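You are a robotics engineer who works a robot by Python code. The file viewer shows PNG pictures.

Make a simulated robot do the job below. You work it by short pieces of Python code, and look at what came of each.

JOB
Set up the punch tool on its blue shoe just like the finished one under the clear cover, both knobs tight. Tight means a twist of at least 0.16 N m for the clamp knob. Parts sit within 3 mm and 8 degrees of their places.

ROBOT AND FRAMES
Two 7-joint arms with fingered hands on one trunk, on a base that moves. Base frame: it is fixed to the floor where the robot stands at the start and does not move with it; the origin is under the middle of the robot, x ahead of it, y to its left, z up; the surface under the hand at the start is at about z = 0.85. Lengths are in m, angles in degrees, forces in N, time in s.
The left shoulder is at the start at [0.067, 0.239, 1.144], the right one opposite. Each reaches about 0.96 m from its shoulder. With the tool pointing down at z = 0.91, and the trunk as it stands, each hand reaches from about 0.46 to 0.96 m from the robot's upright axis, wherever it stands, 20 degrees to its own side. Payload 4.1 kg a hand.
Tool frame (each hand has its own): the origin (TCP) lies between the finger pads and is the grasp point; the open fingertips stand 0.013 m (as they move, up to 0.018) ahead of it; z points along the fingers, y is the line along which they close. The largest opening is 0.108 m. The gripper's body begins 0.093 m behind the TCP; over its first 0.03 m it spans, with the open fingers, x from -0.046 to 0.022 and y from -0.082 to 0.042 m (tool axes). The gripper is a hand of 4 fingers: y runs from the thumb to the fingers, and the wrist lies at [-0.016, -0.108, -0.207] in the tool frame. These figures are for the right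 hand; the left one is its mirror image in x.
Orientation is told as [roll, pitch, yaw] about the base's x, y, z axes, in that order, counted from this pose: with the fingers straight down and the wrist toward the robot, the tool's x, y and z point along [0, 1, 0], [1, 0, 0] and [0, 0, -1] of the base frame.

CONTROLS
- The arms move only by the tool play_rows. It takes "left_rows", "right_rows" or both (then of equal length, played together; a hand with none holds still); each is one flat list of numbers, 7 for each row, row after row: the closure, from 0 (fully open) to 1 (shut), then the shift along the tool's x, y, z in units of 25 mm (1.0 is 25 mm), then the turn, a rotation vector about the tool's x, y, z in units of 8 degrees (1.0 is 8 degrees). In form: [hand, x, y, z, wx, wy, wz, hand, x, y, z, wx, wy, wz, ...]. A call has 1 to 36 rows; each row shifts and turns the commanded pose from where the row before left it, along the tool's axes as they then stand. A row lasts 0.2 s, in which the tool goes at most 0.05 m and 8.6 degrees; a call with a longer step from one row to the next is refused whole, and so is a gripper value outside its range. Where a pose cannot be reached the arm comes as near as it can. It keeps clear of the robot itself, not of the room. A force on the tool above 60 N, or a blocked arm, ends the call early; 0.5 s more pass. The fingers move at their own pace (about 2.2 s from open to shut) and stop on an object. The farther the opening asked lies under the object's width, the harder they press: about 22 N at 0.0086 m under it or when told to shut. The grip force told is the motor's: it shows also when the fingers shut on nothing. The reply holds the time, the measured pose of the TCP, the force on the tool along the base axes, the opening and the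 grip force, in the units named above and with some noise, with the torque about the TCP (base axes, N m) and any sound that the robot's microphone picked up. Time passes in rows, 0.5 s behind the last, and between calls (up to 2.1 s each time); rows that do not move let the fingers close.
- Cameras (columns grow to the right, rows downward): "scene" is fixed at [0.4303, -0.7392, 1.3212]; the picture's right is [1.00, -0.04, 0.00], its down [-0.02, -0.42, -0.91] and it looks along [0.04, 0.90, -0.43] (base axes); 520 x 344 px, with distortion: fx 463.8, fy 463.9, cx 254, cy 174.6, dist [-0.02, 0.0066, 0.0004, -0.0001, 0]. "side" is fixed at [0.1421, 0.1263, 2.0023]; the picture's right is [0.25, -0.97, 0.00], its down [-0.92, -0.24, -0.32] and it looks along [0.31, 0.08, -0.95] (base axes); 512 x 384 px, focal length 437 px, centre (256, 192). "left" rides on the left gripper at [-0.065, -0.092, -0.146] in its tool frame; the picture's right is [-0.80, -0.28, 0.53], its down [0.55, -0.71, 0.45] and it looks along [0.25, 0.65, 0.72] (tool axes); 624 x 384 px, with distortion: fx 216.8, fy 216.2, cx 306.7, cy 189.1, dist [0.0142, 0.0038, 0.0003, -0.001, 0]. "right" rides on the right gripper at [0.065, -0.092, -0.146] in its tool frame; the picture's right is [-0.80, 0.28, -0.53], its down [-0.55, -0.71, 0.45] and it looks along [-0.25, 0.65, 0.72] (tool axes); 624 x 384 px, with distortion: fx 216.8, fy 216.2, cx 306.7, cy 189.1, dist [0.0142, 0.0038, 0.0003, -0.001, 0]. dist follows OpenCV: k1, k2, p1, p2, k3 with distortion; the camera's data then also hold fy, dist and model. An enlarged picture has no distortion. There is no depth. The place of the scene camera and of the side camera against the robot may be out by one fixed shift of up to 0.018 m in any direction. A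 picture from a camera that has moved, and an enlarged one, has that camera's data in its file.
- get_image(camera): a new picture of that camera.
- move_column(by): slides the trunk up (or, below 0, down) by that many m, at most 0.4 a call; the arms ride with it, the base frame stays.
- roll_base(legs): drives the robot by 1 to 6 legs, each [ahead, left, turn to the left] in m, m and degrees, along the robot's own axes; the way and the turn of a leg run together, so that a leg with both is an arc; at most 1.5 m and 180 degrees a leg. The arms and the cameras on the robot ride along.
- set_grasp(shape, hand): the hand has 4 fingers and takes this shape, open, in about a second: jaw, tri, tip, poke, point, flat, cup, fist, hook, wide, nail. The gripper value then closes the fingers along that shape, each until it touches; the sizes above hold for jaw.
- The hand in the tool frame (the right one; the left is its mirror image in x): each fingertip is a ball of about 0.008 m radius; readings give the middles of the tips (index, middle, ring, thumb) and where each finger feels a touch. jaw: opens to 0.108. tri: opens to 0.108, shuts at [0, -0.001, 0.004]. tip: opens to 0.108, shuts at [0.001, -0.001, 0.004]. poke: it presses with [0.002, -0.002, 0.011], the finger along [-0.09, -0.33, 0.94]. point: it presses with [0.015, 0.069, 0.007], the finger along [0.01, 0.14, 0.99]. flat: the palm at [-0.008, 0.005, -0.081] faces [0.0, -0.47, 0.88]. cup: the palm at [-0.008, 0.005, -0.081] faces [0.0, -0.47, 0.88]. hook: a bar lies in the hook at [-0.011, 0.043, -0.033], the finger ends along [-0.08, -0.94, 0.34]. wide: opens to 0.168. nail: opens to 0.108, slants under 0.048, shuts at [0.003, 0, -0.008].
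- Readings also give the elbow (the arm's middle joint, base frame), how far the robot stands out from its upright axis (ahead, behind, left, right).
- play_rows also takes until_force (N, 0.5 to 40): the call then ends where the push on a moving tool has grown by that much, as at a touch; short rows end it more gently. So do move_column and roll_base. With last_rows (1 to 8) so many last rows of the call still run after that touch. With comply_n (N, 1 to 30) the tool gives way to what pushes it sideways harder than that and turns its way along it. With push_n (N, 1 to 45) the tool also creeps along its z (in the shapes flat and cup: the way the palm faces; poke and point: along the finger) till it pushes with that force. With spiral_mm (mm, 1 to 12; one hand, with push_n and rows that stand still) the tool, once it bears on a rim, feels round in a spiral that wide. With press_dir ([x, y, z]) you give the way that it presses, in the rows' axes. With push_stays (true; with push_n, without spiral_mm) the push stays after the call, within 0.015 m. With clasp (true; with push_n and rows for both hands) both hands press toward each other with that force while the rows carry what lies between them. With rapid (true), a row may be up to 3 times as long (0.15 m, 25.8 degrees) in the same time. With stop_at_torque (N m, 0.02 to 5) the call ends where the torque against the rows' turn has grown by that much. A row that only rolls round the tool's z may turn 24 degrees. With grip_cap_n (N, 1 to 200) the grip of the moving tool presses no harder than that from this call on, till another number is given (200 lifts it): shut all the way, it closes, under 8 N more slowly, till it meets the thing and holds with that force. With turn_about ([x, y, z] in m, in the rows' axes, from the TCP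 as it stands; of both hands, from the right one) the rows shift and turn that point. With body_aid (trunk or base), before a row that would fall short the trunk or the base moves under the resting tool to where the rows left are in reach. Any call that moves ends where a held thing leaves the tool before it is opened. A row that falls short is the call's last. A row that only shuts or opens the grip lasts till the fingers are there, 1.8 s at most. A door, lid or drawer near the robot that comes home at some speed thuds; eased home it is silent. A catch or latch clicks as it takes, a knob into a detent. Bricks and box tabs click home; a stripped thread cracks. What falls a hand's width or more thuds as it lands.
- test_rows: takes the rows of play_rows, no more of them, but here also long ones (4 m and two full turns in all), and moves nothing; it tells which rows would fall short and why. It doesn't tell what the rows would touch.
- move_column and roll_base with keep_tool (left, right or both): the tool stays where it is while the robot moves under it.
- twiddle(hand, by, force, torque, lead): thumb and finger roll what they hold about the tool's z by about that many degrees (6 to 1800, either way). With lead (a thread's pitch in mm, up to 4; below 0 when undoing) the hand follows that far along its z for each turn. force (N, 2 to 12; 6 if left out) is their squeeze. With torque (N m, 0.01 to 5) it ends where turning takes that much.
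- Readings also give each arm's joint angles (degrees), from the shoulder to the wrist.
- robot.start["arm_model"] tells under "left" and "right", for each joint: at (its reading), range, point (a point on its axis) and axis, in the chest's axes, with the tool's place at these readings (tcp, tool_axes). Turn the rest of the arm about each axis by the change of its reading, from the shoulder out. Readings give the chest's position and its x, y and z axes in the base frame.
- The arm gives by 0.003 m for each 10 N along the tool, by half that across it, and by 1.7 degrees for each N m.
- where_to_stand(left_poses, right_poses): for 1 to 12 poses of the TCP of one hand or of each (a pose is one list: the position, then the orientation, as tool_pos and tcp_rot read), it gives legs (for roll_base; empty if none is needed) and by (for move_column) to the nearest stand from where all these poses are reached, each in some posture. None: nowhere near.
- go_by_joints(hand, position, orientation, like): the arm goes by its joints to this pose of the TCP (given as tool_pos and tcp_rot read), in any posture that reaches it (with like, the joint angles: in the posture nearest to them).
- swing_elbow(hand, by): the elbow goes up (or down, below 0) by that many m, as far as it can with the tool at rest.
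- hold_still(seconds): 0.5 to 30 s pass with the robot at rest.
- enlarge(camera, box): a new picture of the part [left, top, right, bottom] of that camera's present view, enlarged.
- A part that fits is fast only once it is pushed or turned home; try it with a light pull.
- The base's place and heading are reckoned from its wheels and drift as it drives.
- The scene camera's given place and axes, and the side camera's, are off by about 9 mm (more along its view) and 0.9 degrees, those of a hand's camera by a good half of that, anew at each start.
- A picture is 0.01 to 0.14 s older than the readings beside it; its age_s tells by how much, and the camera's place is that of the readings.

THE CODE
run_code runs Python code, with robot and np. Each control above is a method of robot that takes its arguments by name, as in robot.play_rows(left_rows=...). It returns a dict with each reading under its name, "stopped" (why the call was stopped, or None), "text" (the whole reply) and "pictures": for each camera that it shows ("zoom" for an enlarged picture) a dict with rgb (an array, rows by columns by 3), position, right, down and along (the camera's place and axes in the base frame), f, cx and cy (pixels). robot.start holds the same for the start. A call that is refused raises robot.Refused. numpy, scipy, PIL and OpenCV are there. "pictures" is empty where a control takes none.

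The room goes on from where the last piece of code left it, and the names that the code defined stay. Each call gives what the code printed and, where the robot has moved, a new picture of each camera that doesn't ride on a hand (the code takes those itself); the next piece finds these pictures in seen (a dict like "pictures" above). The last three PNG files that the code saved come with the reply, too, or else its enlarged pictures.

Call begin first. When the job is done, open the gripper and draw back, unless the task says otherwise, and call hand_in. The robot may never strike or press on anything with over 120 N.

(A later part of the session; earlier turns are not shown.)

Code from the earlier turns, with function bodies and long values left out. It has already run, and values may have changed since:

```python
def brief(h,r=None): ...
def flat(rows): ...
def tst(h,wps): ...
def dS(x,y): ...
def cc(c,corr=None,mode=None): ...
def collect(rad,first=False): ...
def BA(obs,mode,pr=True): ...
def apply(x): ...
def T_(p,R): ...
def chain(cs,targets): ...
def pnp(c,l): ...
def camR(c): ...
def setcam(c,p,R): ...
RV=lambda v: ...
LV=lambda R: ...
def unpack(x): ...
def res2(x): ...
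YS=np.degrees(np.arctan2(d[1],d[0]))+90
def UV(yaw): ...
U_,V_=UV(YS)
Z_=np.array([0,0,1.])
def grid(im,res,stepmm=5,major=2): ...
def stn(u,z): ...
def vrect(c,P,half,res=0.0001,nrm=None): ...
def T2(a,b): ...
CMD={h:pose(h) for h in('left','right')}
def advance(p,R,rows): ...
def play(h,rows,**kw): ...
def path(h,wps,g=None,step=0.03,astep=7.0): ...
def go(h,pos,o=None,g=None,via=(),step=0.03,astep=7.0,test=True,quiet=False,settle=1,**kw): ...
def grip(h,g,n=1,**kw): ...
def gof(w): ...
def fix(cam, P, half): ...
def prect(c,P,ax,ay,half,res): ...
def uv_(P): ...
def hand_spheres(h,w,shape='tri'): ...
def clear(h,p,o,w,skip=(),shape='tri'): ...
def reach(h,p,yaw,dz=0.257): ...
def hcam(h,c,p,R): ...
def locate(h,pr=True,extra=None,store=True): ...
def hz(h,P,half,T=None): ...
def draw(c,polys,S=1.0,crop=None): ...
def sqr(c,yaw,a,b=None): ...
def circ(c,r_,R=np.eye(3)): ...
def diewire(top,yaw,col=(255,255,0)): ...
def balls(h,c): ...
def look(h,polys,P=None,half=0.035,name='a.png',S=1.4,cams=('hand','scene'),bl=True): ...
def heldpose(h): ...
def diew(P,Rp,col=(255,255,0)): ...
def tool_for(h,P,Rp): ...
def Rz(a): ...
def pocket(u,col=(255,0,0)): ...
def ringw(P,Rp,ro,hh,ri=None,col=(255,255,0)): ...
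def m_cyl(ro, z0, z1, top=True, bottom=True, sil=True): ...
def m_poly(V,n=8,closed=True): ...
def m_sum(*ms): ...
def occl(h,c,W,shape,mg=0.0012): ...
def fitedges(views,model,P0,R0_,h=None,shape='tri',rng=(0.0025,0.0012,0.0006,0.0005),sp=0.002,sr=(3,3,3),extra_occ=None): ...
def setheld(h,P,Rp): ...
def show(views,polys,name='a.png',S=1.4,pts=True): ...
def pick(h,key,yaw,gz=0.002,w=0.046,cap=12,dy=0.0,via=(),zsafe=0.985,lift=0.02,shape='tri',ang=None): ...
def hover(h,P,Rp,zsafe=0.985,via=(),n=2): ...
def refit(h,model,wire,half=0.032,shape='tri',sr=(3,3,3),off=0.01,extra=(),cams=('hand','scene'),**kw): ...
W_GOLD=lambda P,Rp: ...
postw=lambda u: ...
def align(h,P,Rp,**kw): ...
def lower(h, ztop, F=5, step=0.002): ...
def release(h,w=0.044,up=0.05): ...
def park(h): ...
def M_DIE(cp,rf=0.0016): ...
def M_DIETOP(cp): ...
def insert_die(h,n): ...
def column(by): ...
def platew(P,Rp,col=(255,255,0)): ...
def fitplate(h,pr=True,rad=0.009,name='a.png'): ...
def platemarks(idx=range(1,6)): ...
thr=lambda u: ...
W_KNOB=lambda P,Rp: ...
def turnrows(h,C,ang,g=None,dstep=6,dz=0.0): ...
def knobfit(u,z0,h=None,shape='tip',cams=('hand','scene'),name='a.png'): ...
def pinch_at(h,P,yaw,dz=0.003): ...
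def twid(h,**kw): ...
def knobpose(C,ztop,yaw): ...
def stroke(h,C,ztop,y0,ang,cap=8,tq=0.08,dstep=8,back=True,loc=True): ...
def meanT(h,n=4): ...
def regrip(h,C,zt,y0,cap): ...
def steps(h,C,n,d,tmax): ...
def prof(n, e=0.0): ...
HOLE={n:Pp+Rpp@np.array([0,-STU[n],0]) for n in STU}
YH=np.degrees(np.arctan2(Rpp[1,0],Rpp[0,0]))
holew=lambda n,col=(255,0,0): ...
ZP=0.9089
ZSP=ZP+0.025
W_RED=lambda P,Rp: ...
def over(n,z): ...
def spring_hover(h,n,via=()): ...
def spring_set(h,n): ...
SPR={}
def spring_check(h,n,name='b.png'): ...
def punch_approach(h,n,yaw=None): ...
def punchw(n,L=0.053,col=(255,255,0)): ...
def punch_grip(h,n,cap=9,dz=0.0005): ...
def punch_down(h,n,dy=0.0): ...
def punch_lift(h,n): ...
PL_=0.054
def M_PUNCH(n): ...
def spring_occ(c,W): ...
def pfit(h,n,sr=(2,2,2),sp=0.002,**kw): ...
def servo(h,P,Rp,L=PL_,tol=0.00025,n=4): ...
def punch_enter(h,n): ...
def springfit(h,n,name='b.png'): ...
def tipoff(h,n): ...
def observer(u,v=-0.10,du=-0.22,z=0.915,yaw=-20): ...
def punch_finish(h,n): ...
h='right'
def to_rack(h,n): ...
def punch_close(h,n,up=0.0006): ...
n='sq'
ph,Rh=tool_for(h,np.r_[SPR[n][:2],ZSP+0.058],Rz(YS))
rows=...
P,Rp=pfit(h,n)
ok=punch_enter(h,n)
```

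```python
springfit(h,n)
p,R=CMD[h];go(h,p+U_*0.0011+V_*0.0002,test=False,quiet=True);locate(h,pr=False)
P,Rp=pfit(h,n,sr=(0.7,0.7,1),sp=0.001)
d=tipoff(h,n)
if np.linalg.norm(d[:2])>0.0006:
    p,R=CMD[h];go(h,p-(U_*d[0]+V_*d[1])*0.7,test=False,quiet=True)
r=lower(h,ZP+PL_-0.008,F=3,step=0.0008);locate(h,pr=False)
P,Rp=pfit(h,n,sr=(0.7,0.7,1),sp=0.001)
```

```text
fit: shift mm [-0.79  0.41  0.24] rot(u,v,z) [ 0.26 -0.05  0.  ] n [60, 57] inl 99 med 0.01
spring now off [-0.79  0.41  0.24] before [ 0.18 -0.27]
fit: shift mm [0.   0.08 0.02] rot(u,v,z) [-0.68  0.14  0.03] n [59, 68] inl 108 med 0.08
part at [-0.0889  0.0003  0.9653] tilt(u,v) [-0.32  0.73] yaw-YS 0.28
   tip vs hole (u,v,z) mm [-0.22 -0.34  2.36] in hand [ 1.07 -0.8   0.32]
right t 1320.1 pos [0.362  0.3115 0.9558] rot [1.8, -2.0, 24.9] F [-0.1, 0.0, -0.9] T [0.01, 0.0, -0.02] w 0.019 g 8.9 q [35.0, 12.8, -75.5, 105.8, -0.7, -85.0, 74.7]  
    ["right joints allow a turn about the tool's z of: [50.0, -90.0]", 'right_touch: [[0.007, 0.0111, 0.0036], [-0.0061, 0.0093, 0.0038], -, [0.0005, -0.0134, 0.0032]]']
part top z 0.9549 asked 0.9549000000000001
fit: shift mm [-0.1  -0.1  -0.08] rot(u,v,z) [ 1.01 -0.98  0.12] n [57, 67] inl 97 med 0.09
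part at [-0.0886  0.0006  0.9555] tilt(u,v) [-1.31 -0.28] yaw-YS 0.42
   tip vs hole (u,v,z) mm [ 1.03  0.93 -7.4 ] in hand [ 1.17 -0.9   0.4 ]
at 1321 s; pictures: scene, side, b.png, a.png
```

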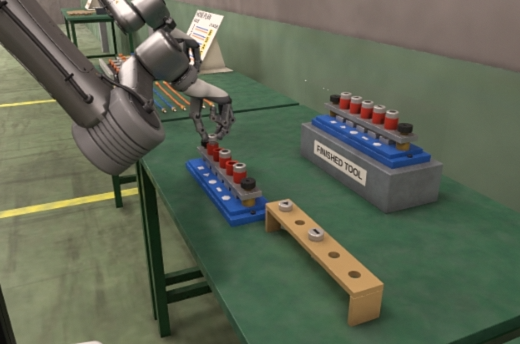

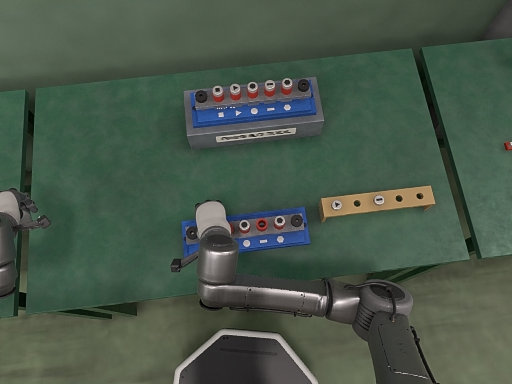

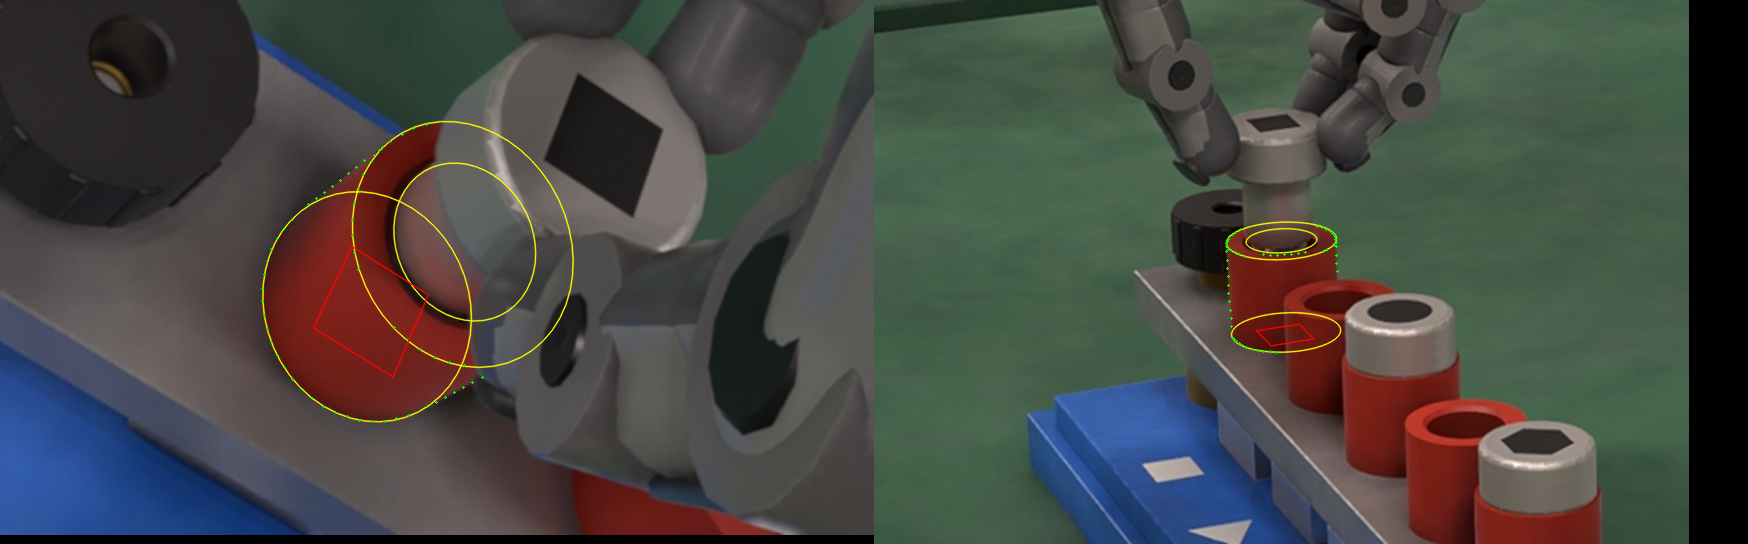

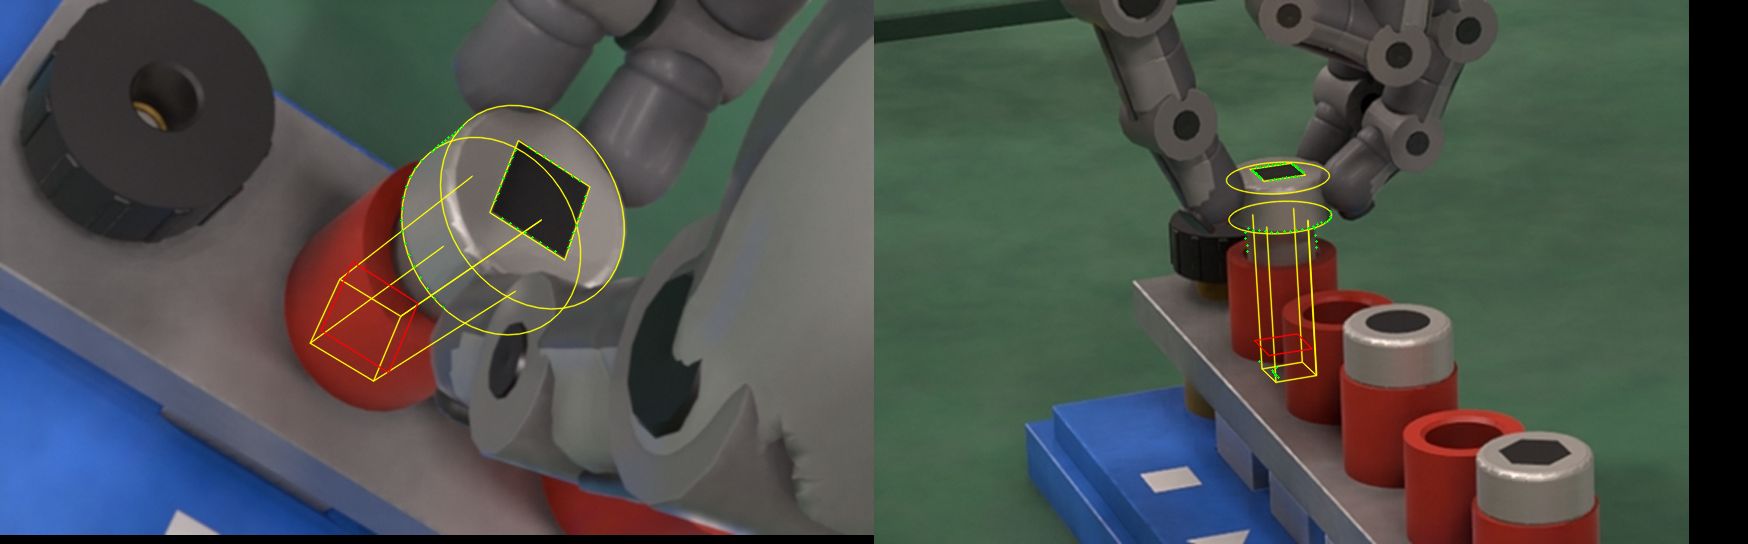

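```python
setheld(h,heldpose(h)[0],Rz(YH))
ok=punch_finish(h,n);print(ok)
```

```text
right t 1323.5 pos [0.3615 0.3118 0.9478] rot [1.8, -2.0, 24.9] F [0.5, -0.9, 0.6] T [-0.06, 0.02, 0.02] w 0.0182 g 8.6 q [34.5, 12.6, -75.9, 104.5, -1.4, -83.8, 74.9]  
    ["right joints allow a turn about the tool's z of: [50.0, -80.0]", 'right_touch: [[0.0073, 0.0103, 0.004], [-0.0061, 0.0095, 0.0036], -, [-0.0005, -0.0119, 0.0029]]']
part top z 0.9454 asked 0.9454000000000001
right t 1325.5 pos [0.3613 0.3109 0.9448] rot [1.9, -2.0, 24.9] F [-0.03, -0.28, 0.48] T [0.0, -0.01, 0.0] w 0.0393 g 0.0 q [34.4, 12.6, -75.9, 104.3, -1.4, -83.5, 74.9]  
    ["right joints allow a turn about the tool's z of: [50.0, -80.0]"]
fit: shift mm [0.4  0.73 0.12] rot(u,v,z) [-0.04  0.02 -0.04] n [32, 32] inl 61 med 0.01
True
at 1328 s; pictures: scene, side, b.png
```

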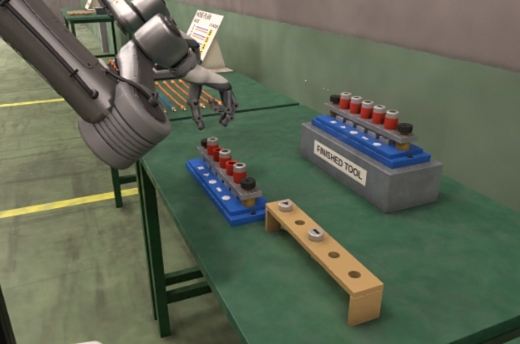

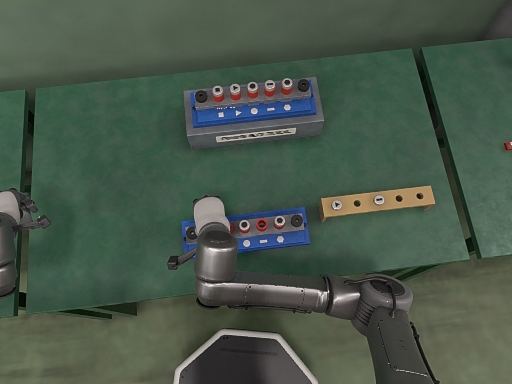

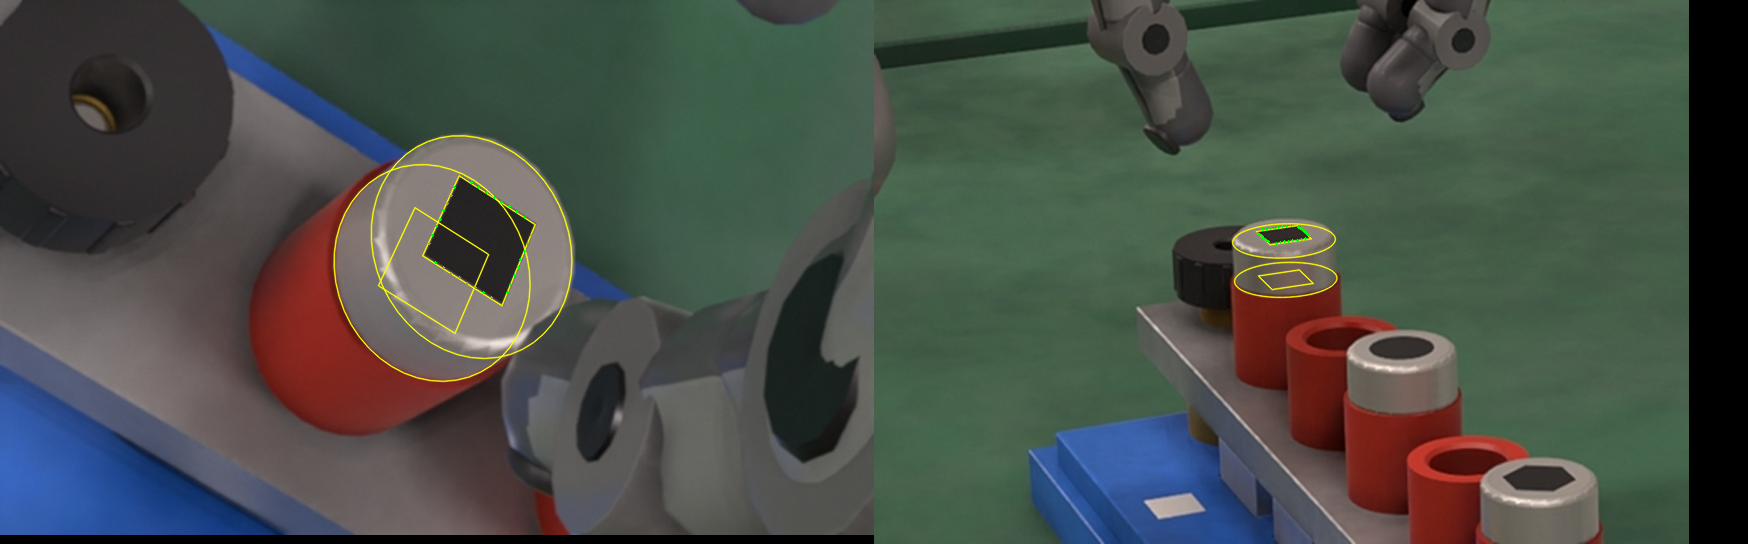

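```python
n='tri'
to_rack(h,n)
```

```text
locate right [0.5085 0.0174 0.9719] [-0.16  0.06 21.51] vs cmd mm [-0.2   0.4  -0.73] {'f3': 0.04, 's4': 0.02}
locate right [0.5079 0.0162 0.9371] [ 0.27 -0.07 21.42] vs cmd mm [-0.83 -0.79 -0.55] {'k0': 0.07, 's4': 0.03}
locate right [0.5089 0.0168 0.9268] [ 0.28 -0.07 21.38] vs cmd mm [ 0.22 -0.11  0.17] {'k0': 0.05, 's4': 0.03}
right t 1339.6 pos [0.5098 0.0168 0.9228] rot [-0.2, 0.1, 21.5] F [0.8, -0.2, 1.2] T [-0.02, -0.05, 0.02] w 0.0351 g 0.0 q [24.6, 46.3, -57.1, 109.2, 14.1, -59.5, 58.1] STOP: stopped in row 11 (right hand): the force on the tool changed by as much as was asked; the commanded pose now lies on the row's line, as far along as the tool got
    ["right joints allow a turn about the tool's z of: [110.0, -50.0]", "stopped in row 11 (right hand): the force on the tool changed by as much as was asked; the commanded pose now lies on the row's line, as far along as the tool got", 'right_touch: [-, [-0.0141, 0.0226, 0.0128], -, -]']
locate right [0.5087 0.0177 0.9233] [-0.13  0.13 21.44] vs cmd mm [0.01 0.74 0.54] {'k0': 0.03, 's4': 0.03}
right t 1340.1 pos [0.5097 0.017  0.9233] rot [-0.2, 0.1, 21.5] F [0.25, -0.05, 0.76] T [-0.04, 0.0, 0.0] w 0.0343 g 0.0 q [24.6, 46.3, -57.1, 109.2, 14.1, -59.5, 58.1]  
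    ['right_touch: [-, [-0.0129, 0.0229, 0.0131], -, -]']
tool over head top (u,v,z) [-0.68  0.28  0.68]
at 1340 s; pictures: scene, side, a.png
```

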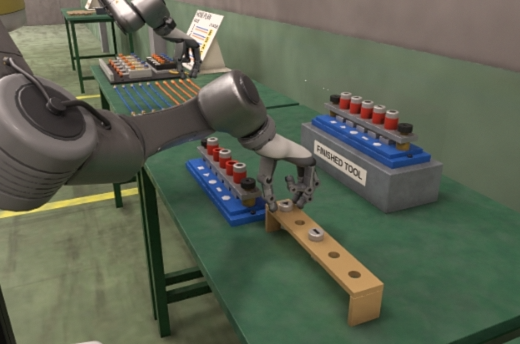

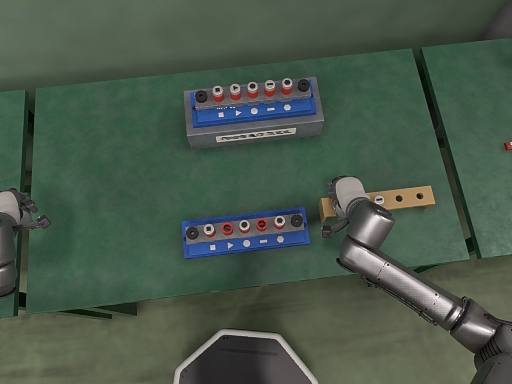

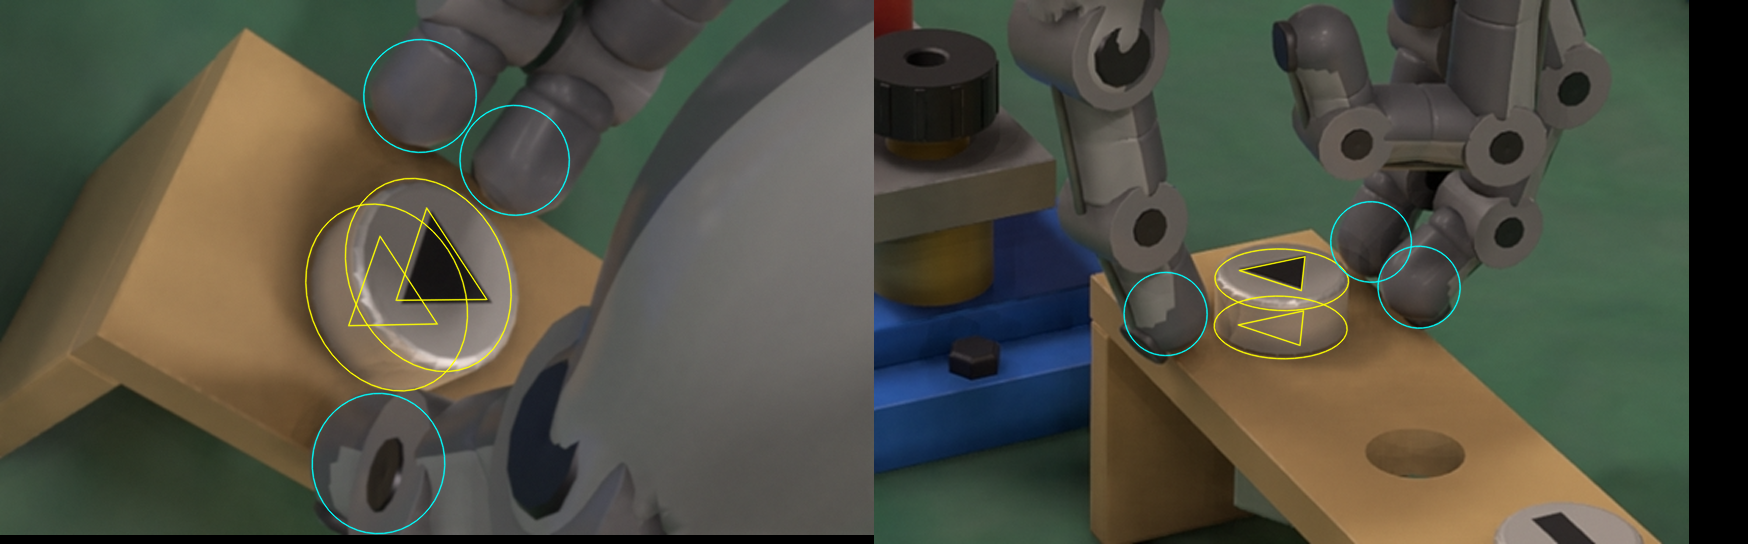

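```python
punch_close(h,n,up=0.0008)
```

```text
[-1.75 -0.48 -0.3 ] 0.02 [[0.0061, 0.0111, 0.0036], [-0.0055, 0.011, 0.0036], None, [0.0008, -0.012, 0.0032]]
[-0.35 -0.05 -0.19] 0.0204 [[0.0061, 0.0119, 0.0039], [-0.0066, 0.0111, 0.0041], None, [0.0002, -0.0119, 0.0032]]
locate right [0.508  0.0156 0.9235] [-0.17  0.17 21.04] vs cmd mm [-0.43 -1.51 -0.61] {'k0': 0.1, 's4': 0.03}
at 1346 s; pictures: scene, side, a.png
```

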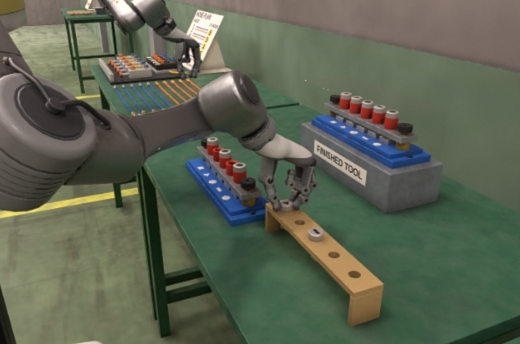

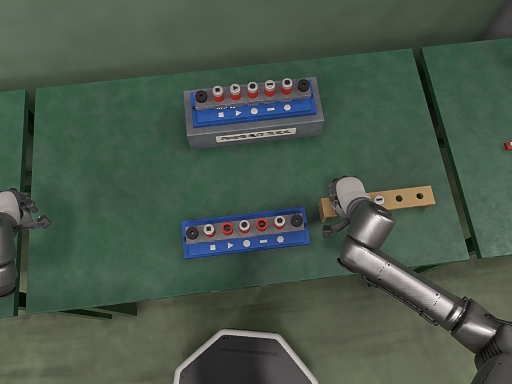

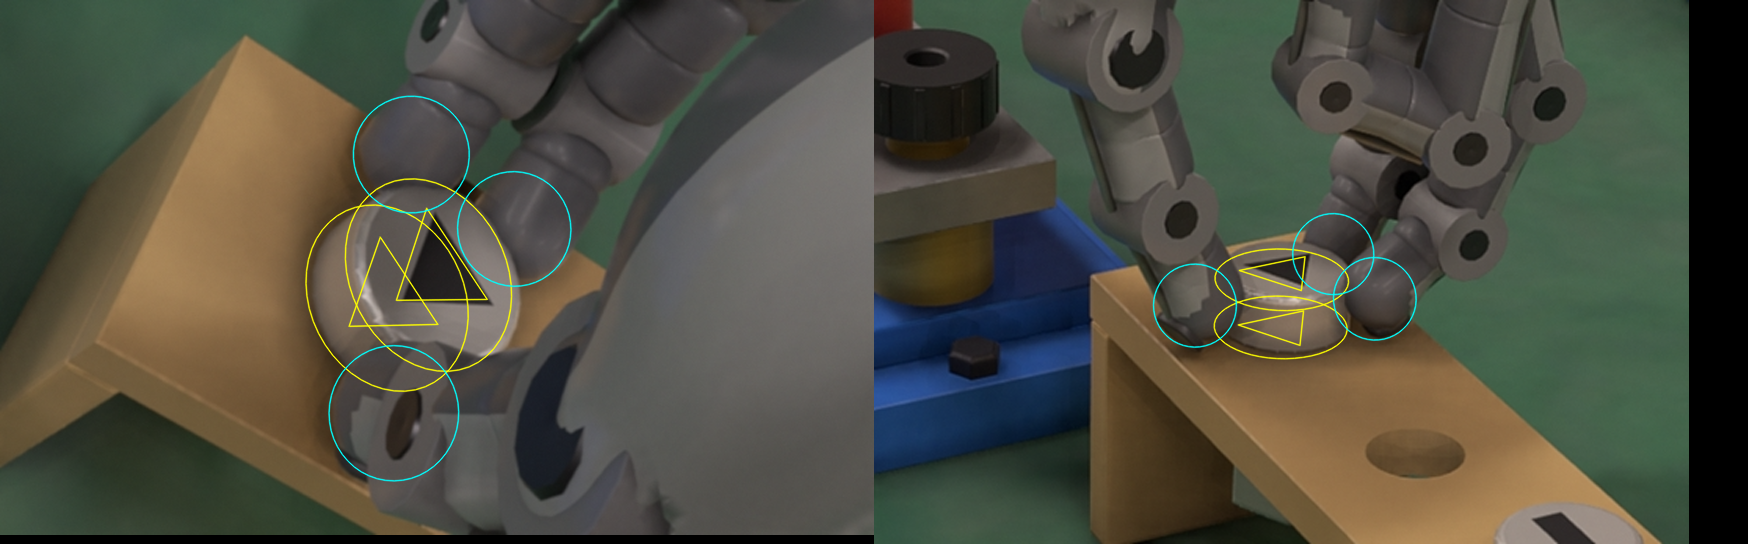

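```python
ok=punch_lift(h,n);print(ok)
locate(h)
P,Rp=heldpose(h)
look(h,punchw(n,PL_)(P,Rp),P=P-Z_*0.025,half=0.045)
```

```text
lift 0.003 [ 0.21 -0.01 -0.79] 0.0208 [[0.0063, 0.0121, 0.0041], [-0.0069, 0.0124, 0.004], None, [0.0008, -0.0125, 0.0035]]
lift 0.008 [ 0.14 -0.67 -1.01] 0.0205 [[0.0058, 0.0127, 0.0041], [-0.0056, 0.0122, 0.0039], None, [0.0005, -0.0125, 0.0032]]
lift 0.014 [ 0.18  0.03 -1.31] 0.0208 [[0.0057, 0.0117, 0.0044], [-0.0055, 0.0104, 0.0035], None, [0.0004, -0.0111, 0.0026]]
lift 0.03 [ 0.07  0.03 -0.77] 0.0193 [[0.0074, 0.0123, 0.0043], [-0.0062, 0.0104, 0.0043], None, [0.0013, -0.0125, 0.0025]]
True
locate right [0.5088 0.0173 0.9778] [-0.25  0.18 21.45] vs cmd mm [ 0.75  1.65 -0.64] {'f3': 0.07, 's4': 0.03}
at 1356 s; pictures: scene, side, a.png
```

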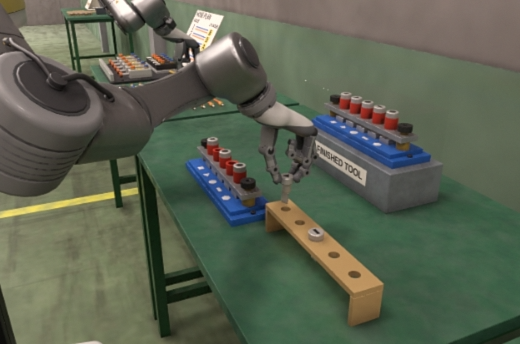

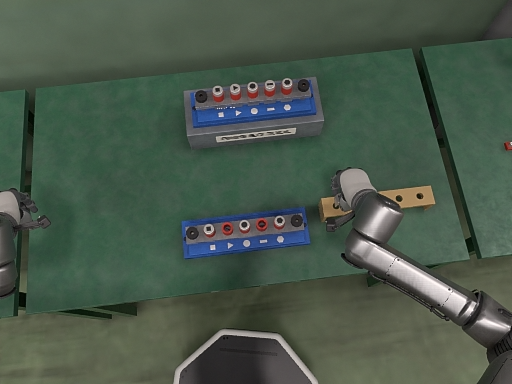

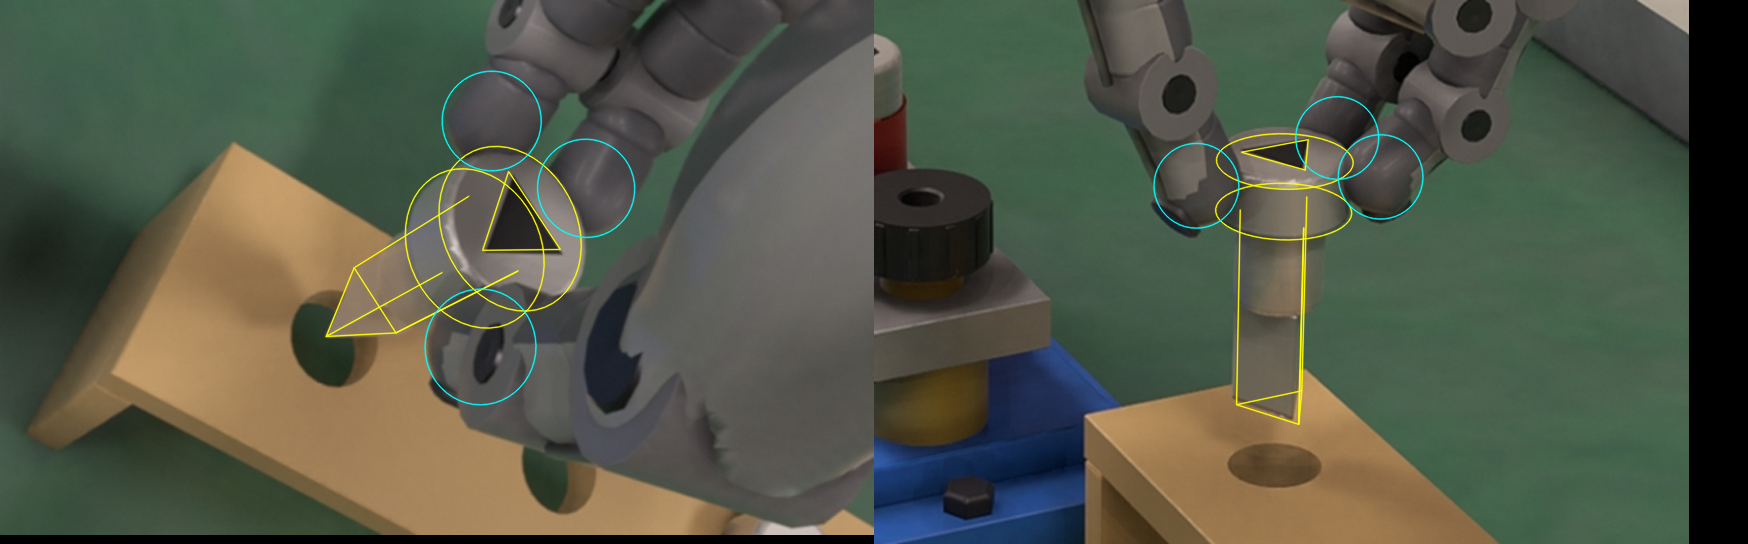

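```python
hover(h,np.r_[SPR[n][:2],ZSP+0.059],Rz(YS),zsafe=1.022)
brief(h)
P,Rp=pfit(h,n)
```

```text
locate right [0.3747 0.2667 0.9943] [-0.28  0.15 21.46] vs cmd mm [-1.17 -1.67  0.55] {'f0': 0.06, 'f1': 0.08, 's0': 0.12, 's1': 0.07, 's2': 0.2, 's3': 0.13, 's4': 0.21}
right t 1361.4 pos [0.3736 0.2659 0.9942] rot [-0.2, 0.2, 21.5] F [-0.05, 0.34, -0.96] T [0.01, 0.0, 0.0] w 0.0202 g 8.5 q [36.7, 17.0, -72.1, 114.3, 4.0, -94.2, 74.0]  
    ['right_touch: [[0.0067, 0.0126, 0.0038], [-0.0064, 0.0117, 0.004], -, [0.0001, -0.0114, 0.0031]]']
fit: shift mm [ 0.47 -0.66  0.84] rot(u,v,z) [-0.86  0.9  -2.77] n [85, 103] inl 154 med 0.08
part at [-0.042  -0.0027  0.9943] tilt(u,v) [0.82 0.82] yaw-YS -2.34
   tip vs hole (u,v,z) mm [ 1.59 -3.47 31.36] in hand [ 0.52  0.46 -0.03]
at 1361 s; pictures: scene, side, a.png
```

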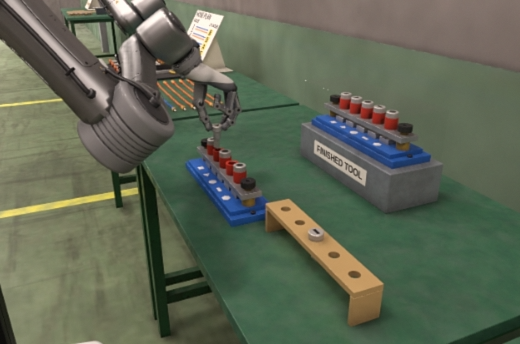

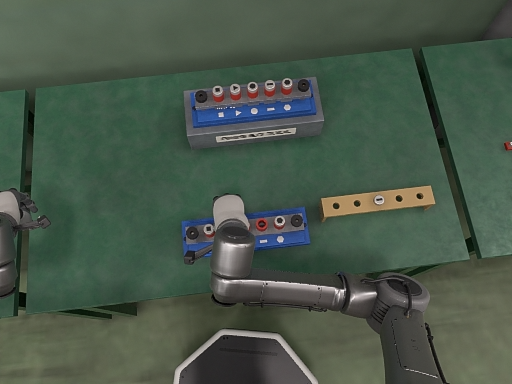

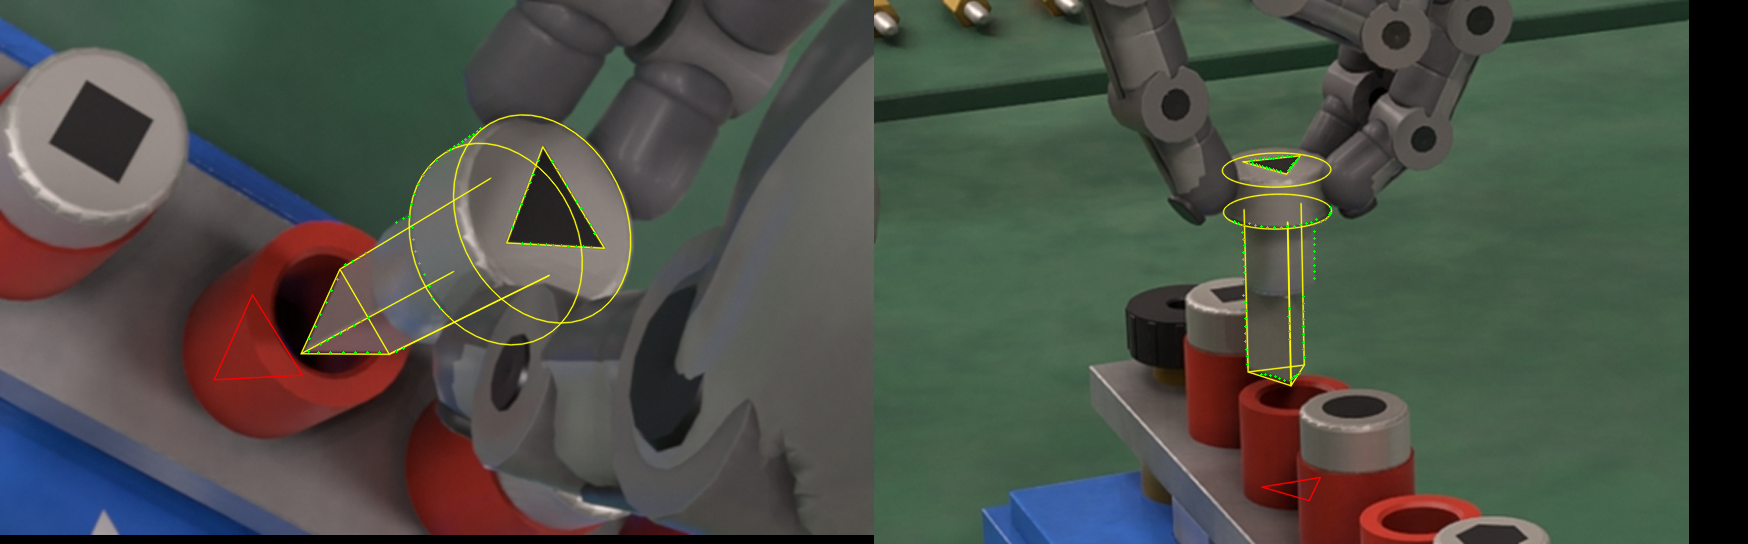

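```python
align(h,np.r_[(SPR[n][:2]+HOLE[n][:2])/2,ZSP+PL_+0.003],Rz(YH));locate(h,pr=False)
ok=punch_enter(h,n);print(ok)
springfit(h,n)
```

```text
servo: left (u,v,z) mm [ 0.06  0.01 -0.03] deg [-0.34 -0.03  0.3 ] after 2
fit: shift mm [ 0.05  0.18 -0.26] rot(u,v,z) [ 0.26 -0.19 -0.02] n [86, 108] inl 158 med 0.08
part at [-0.0437 -0.0001  0.9897] tilt(u,v) [ 0.14 -0.36] yaw-YS -0.27
   tip vs hole (u,v,z) mm [ 0.55  0.25 26.73] in hand [0.47 0.63 0.24]
servo: left (u,v,z) mm [ 0.12 -0.14  0.1 ] deg [ 0.3  -0.28 -0.18] after 1
right t 1369.9 pos [0.3768 0.2689 0.9755] rot [-1.1, 0.0, 24.1] F [0.4, 0.3, -1.4] T [0.0, -0.03, -0.01] w 0.019 g 9.1 q [36.7, 17.5, -73.9, 111.9, 3.6, -90.3, 73.1]  
    ["right joints allow a turn about the tool's z of: [40.0, -260.0]", 'right_touch: [[0.0069, 0.0119, 0.0037], [-0.0051, 0.011, 0.0044], -, [0.0002, -0.0129, 0.0034]]']
part top z 0.9759 asked 0.9759000000000001
servo: left (u,v,z) mm [-0.23  0.05 -0.03] deg [-0.13  0.14 -0.18] after 4
right t 1378.4 pos [0.3751 0.2703 0.9654] rot [-0.8, -0.6, 24.1] F [-0.2, 0.0, -1.4] T [-0.01, -0.02, 0.0] w 0.0211 g 9.1 q [35.9, 17.5, -74.7, 110.7, 2.0, -88.5, 73.5]  
    ["right joints allow a turn about the tool's z of: [50.0, -260.0]", 'right_touch: [[0.0068, 0.0116, 0.0037], [-0.0062, 0.0113, 0.0049], -, [-0.0001, -0.0125, 0.0027]]']
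part top z 0.9649 asked 0.9649000000000001
fit: shift mm [-0.09 -0.36  0.15] rot(u,v,z) [-0.18  0.03 -0.48] n [58, 67] inl 110 med 0.08
part at [-0.045  -0.0006  0.9652] tilt(u,v) [ 0.08 -0.01] yaw-YS -0.25
   tip vs hole (u,v,z) mm [-0.63 -0.62  2.28] in hand [0.58 0.28 0.08]
True
fit: shift mm [ 0.12 -0.53  0.14] rot(u,v,z) [ 0.17 -0.   -0.  ] n [60, 40] inl 99 med 0.01
spring now off [ 0.12 -0.53  0.14] before [ 0.78 -0.33]
at 1379 s; pictures: scene, side, a.png, b.png
```

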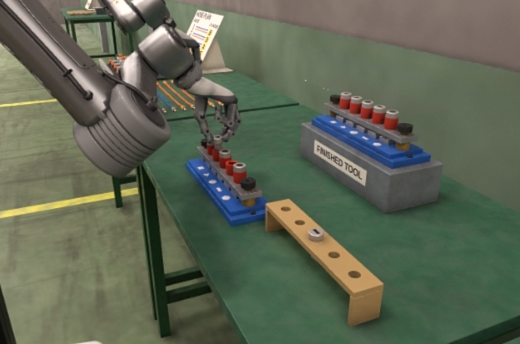

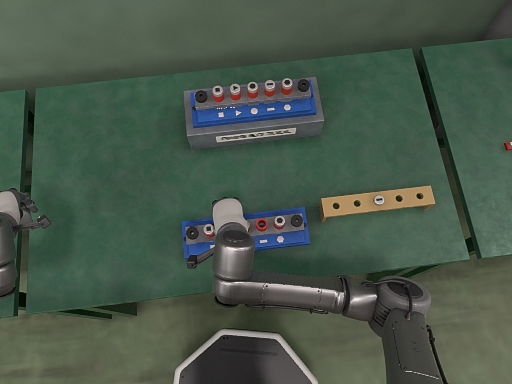

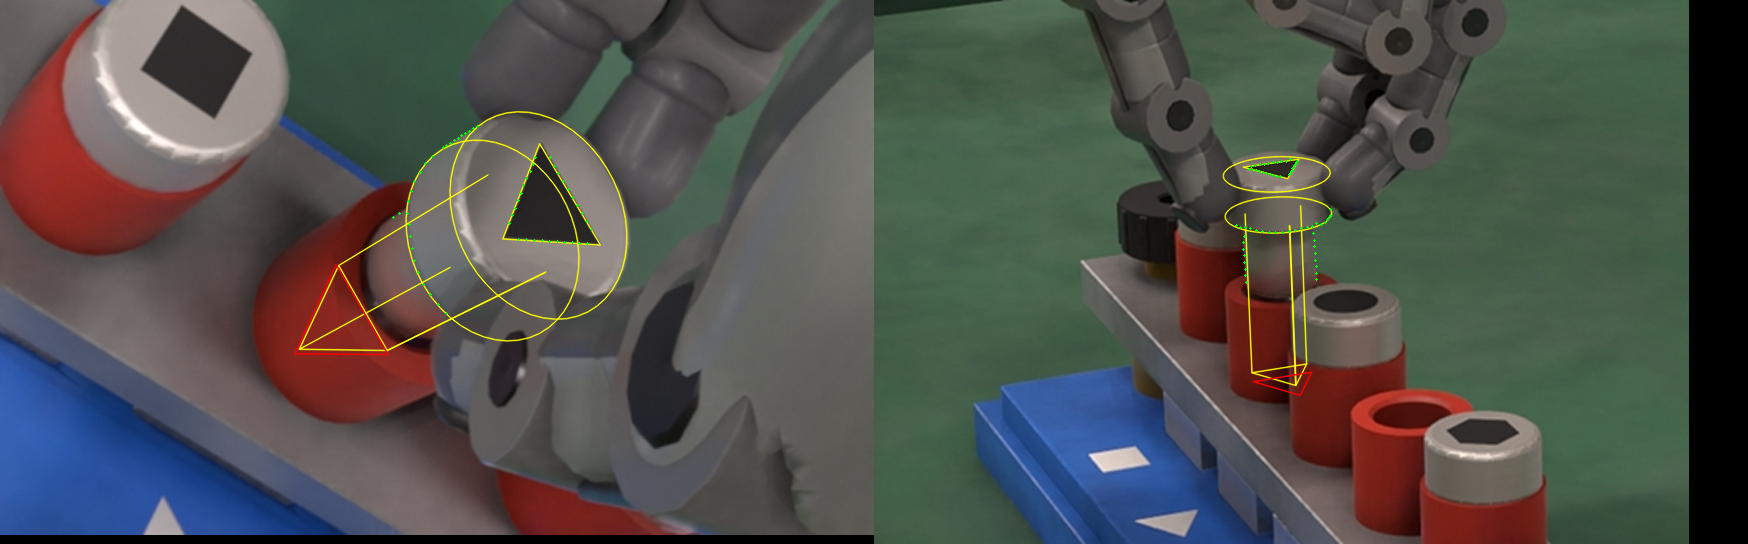

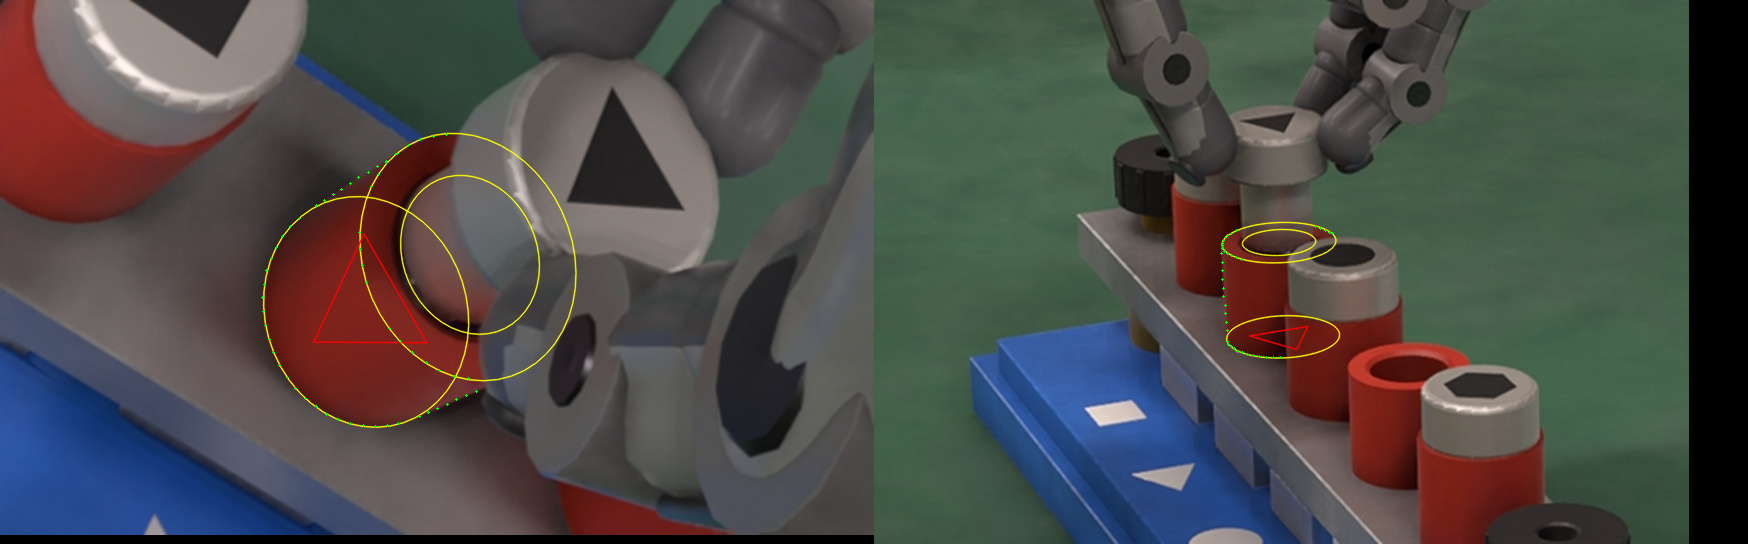

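```python
p,R=CMD[h];go(h,p+U_*0.0005+V_*0.0006,test=False,quiet=True);locate(h,pr=False)
P,Rp=pfit(h,n,sr=(0.7,0.7,1),sp=0.001)
d=tipoff(h,n)
if np.linalg.norm(d[:2])>0.0006:
    p,R=CMD[h];go(h,p-(U_*d[0]+V_*d[1])*0.7,test=False,quiet=True)
r=lower(h,ZP+PL_-0.008,F=3,step=0.0008);locate(h,pr=False)
P,Rp=pfit(h,n,sr=(0.7,0.7,1),sp=0.001)
```

```text
fit: shift mm [ 0.04  0.04 -0.08] rot(u,v,z) [-0.09  0.03 -0.29] n [58, 67] inl 96 med 0.11
part at [-0.0438 -0.0002  0.965 ] tilt(u,v) [0.12 0.08] yaw-YS -0.54
   tip vs hole (u,v,z) mm [ 0.44 -0.25  2.04] in hand [0.54 0.32 0.16]
right t 1382.1 pos [0.3768 0.2715 0.9632] rot [-0.8, -0.6, 24.1] F [-0.8, -0.4, 0.1] T [-0.01, 0.02, -0.01] w 0.0207 g 9.2 q [35.7, 17.5, -74.6, 110.3, 1.9, -88.1, 73.4] STOP: stopped in row 7 (right hand): the force on the tool changed by as much as was asked; the commanded pose now lies on the row's line, as far along as the tool got
    ["right joints allow a turn about the tool's z of: [50.0, -260.0]", "stopped in row 7 (right hand): the force on the tool changed by as much as was asked; the commanded pose now lies on the row's line, as far along as the tool got", 'right_touch: [[0.0074, 0.0118, 0.0034], [-0.0056, 0.0104, 0.0041], -, [0.0002, -0.0119, 0.0037]]']
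part top z 0.963 asked 0.9549000000000001
fit: shift mm [-0.04 -0.13  0.25] rot(u,v,z) [-0.4   0.18 -0.23] n [57, 64] inl 99 med 0.09
part at [-0.0442 -0.0003  0.963 ] tilt(u,v) [0.31 0.48] yaw-YS -0.76
   tip vs hole (u,v,z) mm [-0.05 -0.79  0.02] in hand [ 0.58  0.19 -0.09]
at 1383 s; pictures: scene, side, a.png
```

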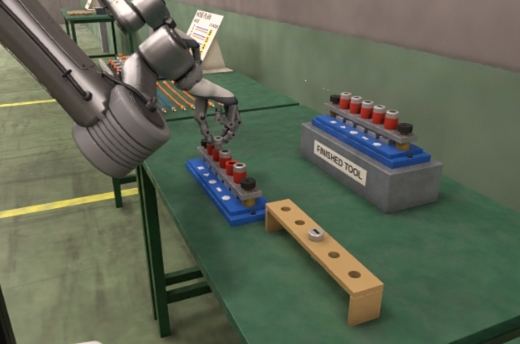

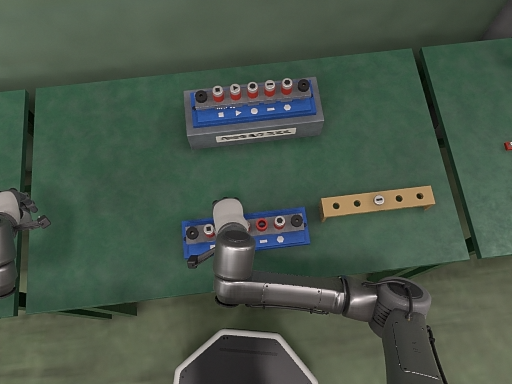

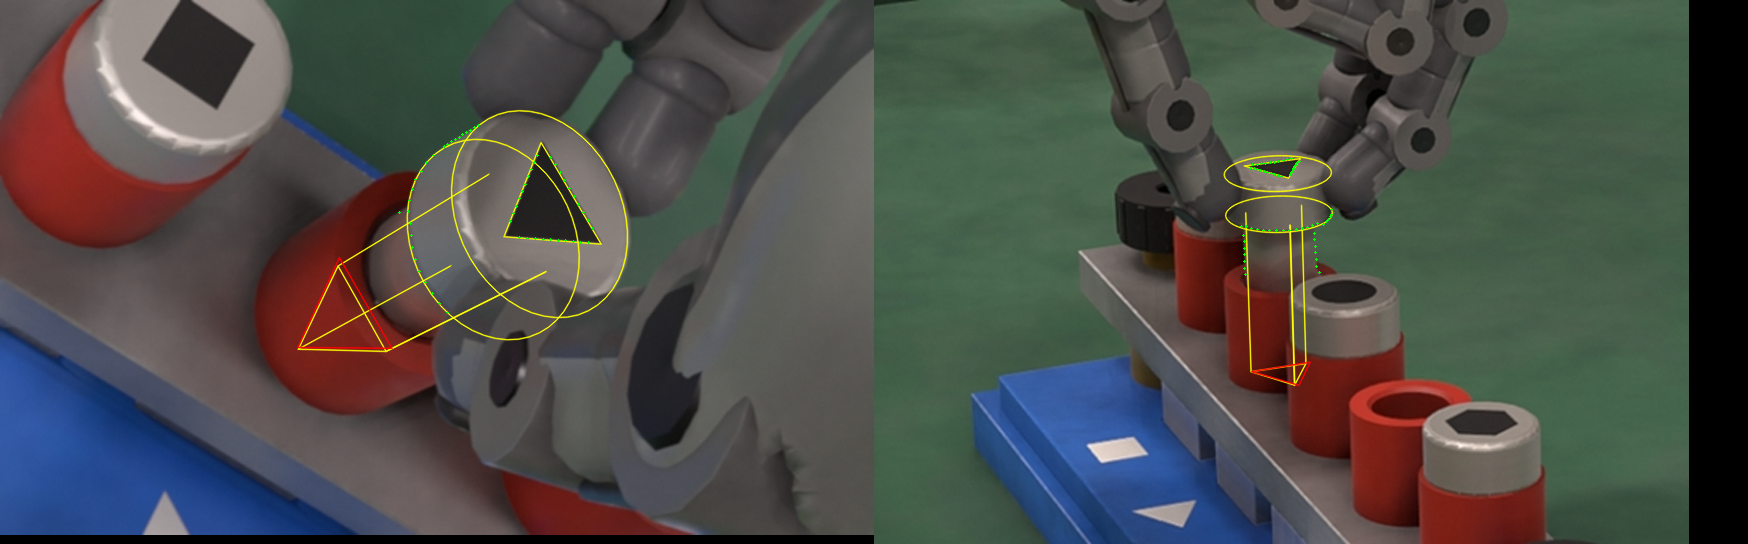

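```python
p,R=CMD[h];go(h,p+Z_*0.0012,test=False,quiet=True);locate(h,pr=False)
P,Rp=pfit(h,n,sr=(0.7,0.7,1),sp=0.001)
d=tipoff(h,n)
p,R=CMD[h];go(h,p-(U_*d[0]+V_*d[1])*0.7,Rz(0.7)@R,test=False,quiet=True);locate(h,pr=False)
P,Rp=pfit(h,n,sr=(0.7,0.7,1),sp=0.001)
r=lower(h,ZP+PL_-0.008,F=4,step=0.0008);locate(h,pr=False)
P,Rp=pfit(h,n,sr=(0.7,0.7,1),sp=0.001)
```

```text
fit: shift mm [-0.   -0.08 -0.21] rot(u,v,z) [ 1.   -0.22  0.09] n [58, 65] inl 96 med 0.06
part at [-0.0443 -0.0002  0.9638] tilt(u,v) [ 0.08 -0.51] yaw-YS -0.68
   tip vs hole (u,v,z) mm [0.06 0.26 0.9 ] in hand [0.59 0.11 0.12]
fit: shift mm [0.02 0.12 0.09] rot(u,v,z) [-0.87  0.2  -0.05] n [58, 65] inl 100 med 0.01
part at [-0.0443 -0.0005  0.9637] tilt(u,v) [0.25 0.43] yaw-YS -0.19
   tip vs hole (u,v,z) mm [-0.18 -0.93  0.79] in hand [0.56 0.23 0.03]
right t 1388.5 pos [0.3765 0.2693 0.9541] rot [-0.9, -0.5, 24.7] F [-0.8, 1.2, -0.4] T [-0.01, -0.01, 0.0] w 0.0188 g 9.4 q [35.2, 17.7, -75.0, 109.5, 1.5, -86.7, 73.1]  
    ["right joints allow a turn about the tool's z of: [50.0, -260.0]", 'right_touch: [[0.0071, 0.0115, 0.004], [-0.0059, 0.012, 0.0037], -, [0.0003, -0.0117, 0.0033]]']
part top z 0.9549 asked 0.9549000000000001
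fit: shift mm [-0.25  0.16 -0.4 ] rot(u,v,z) [ 0.   -2.03 -0.  ] n [55, 57] inl 89 med 0.09
part at [-0.0442 -0.0001  0.9545] tilt(u,v) [-1.82  0.42] yaw-YS -0.26
   tip vs hole (u,v,z) mm [ 1.95 -0.48 -8.42] in hand [0.81 0.4  0.42]
at 1389 s; pictures: scene, side, a.png
```

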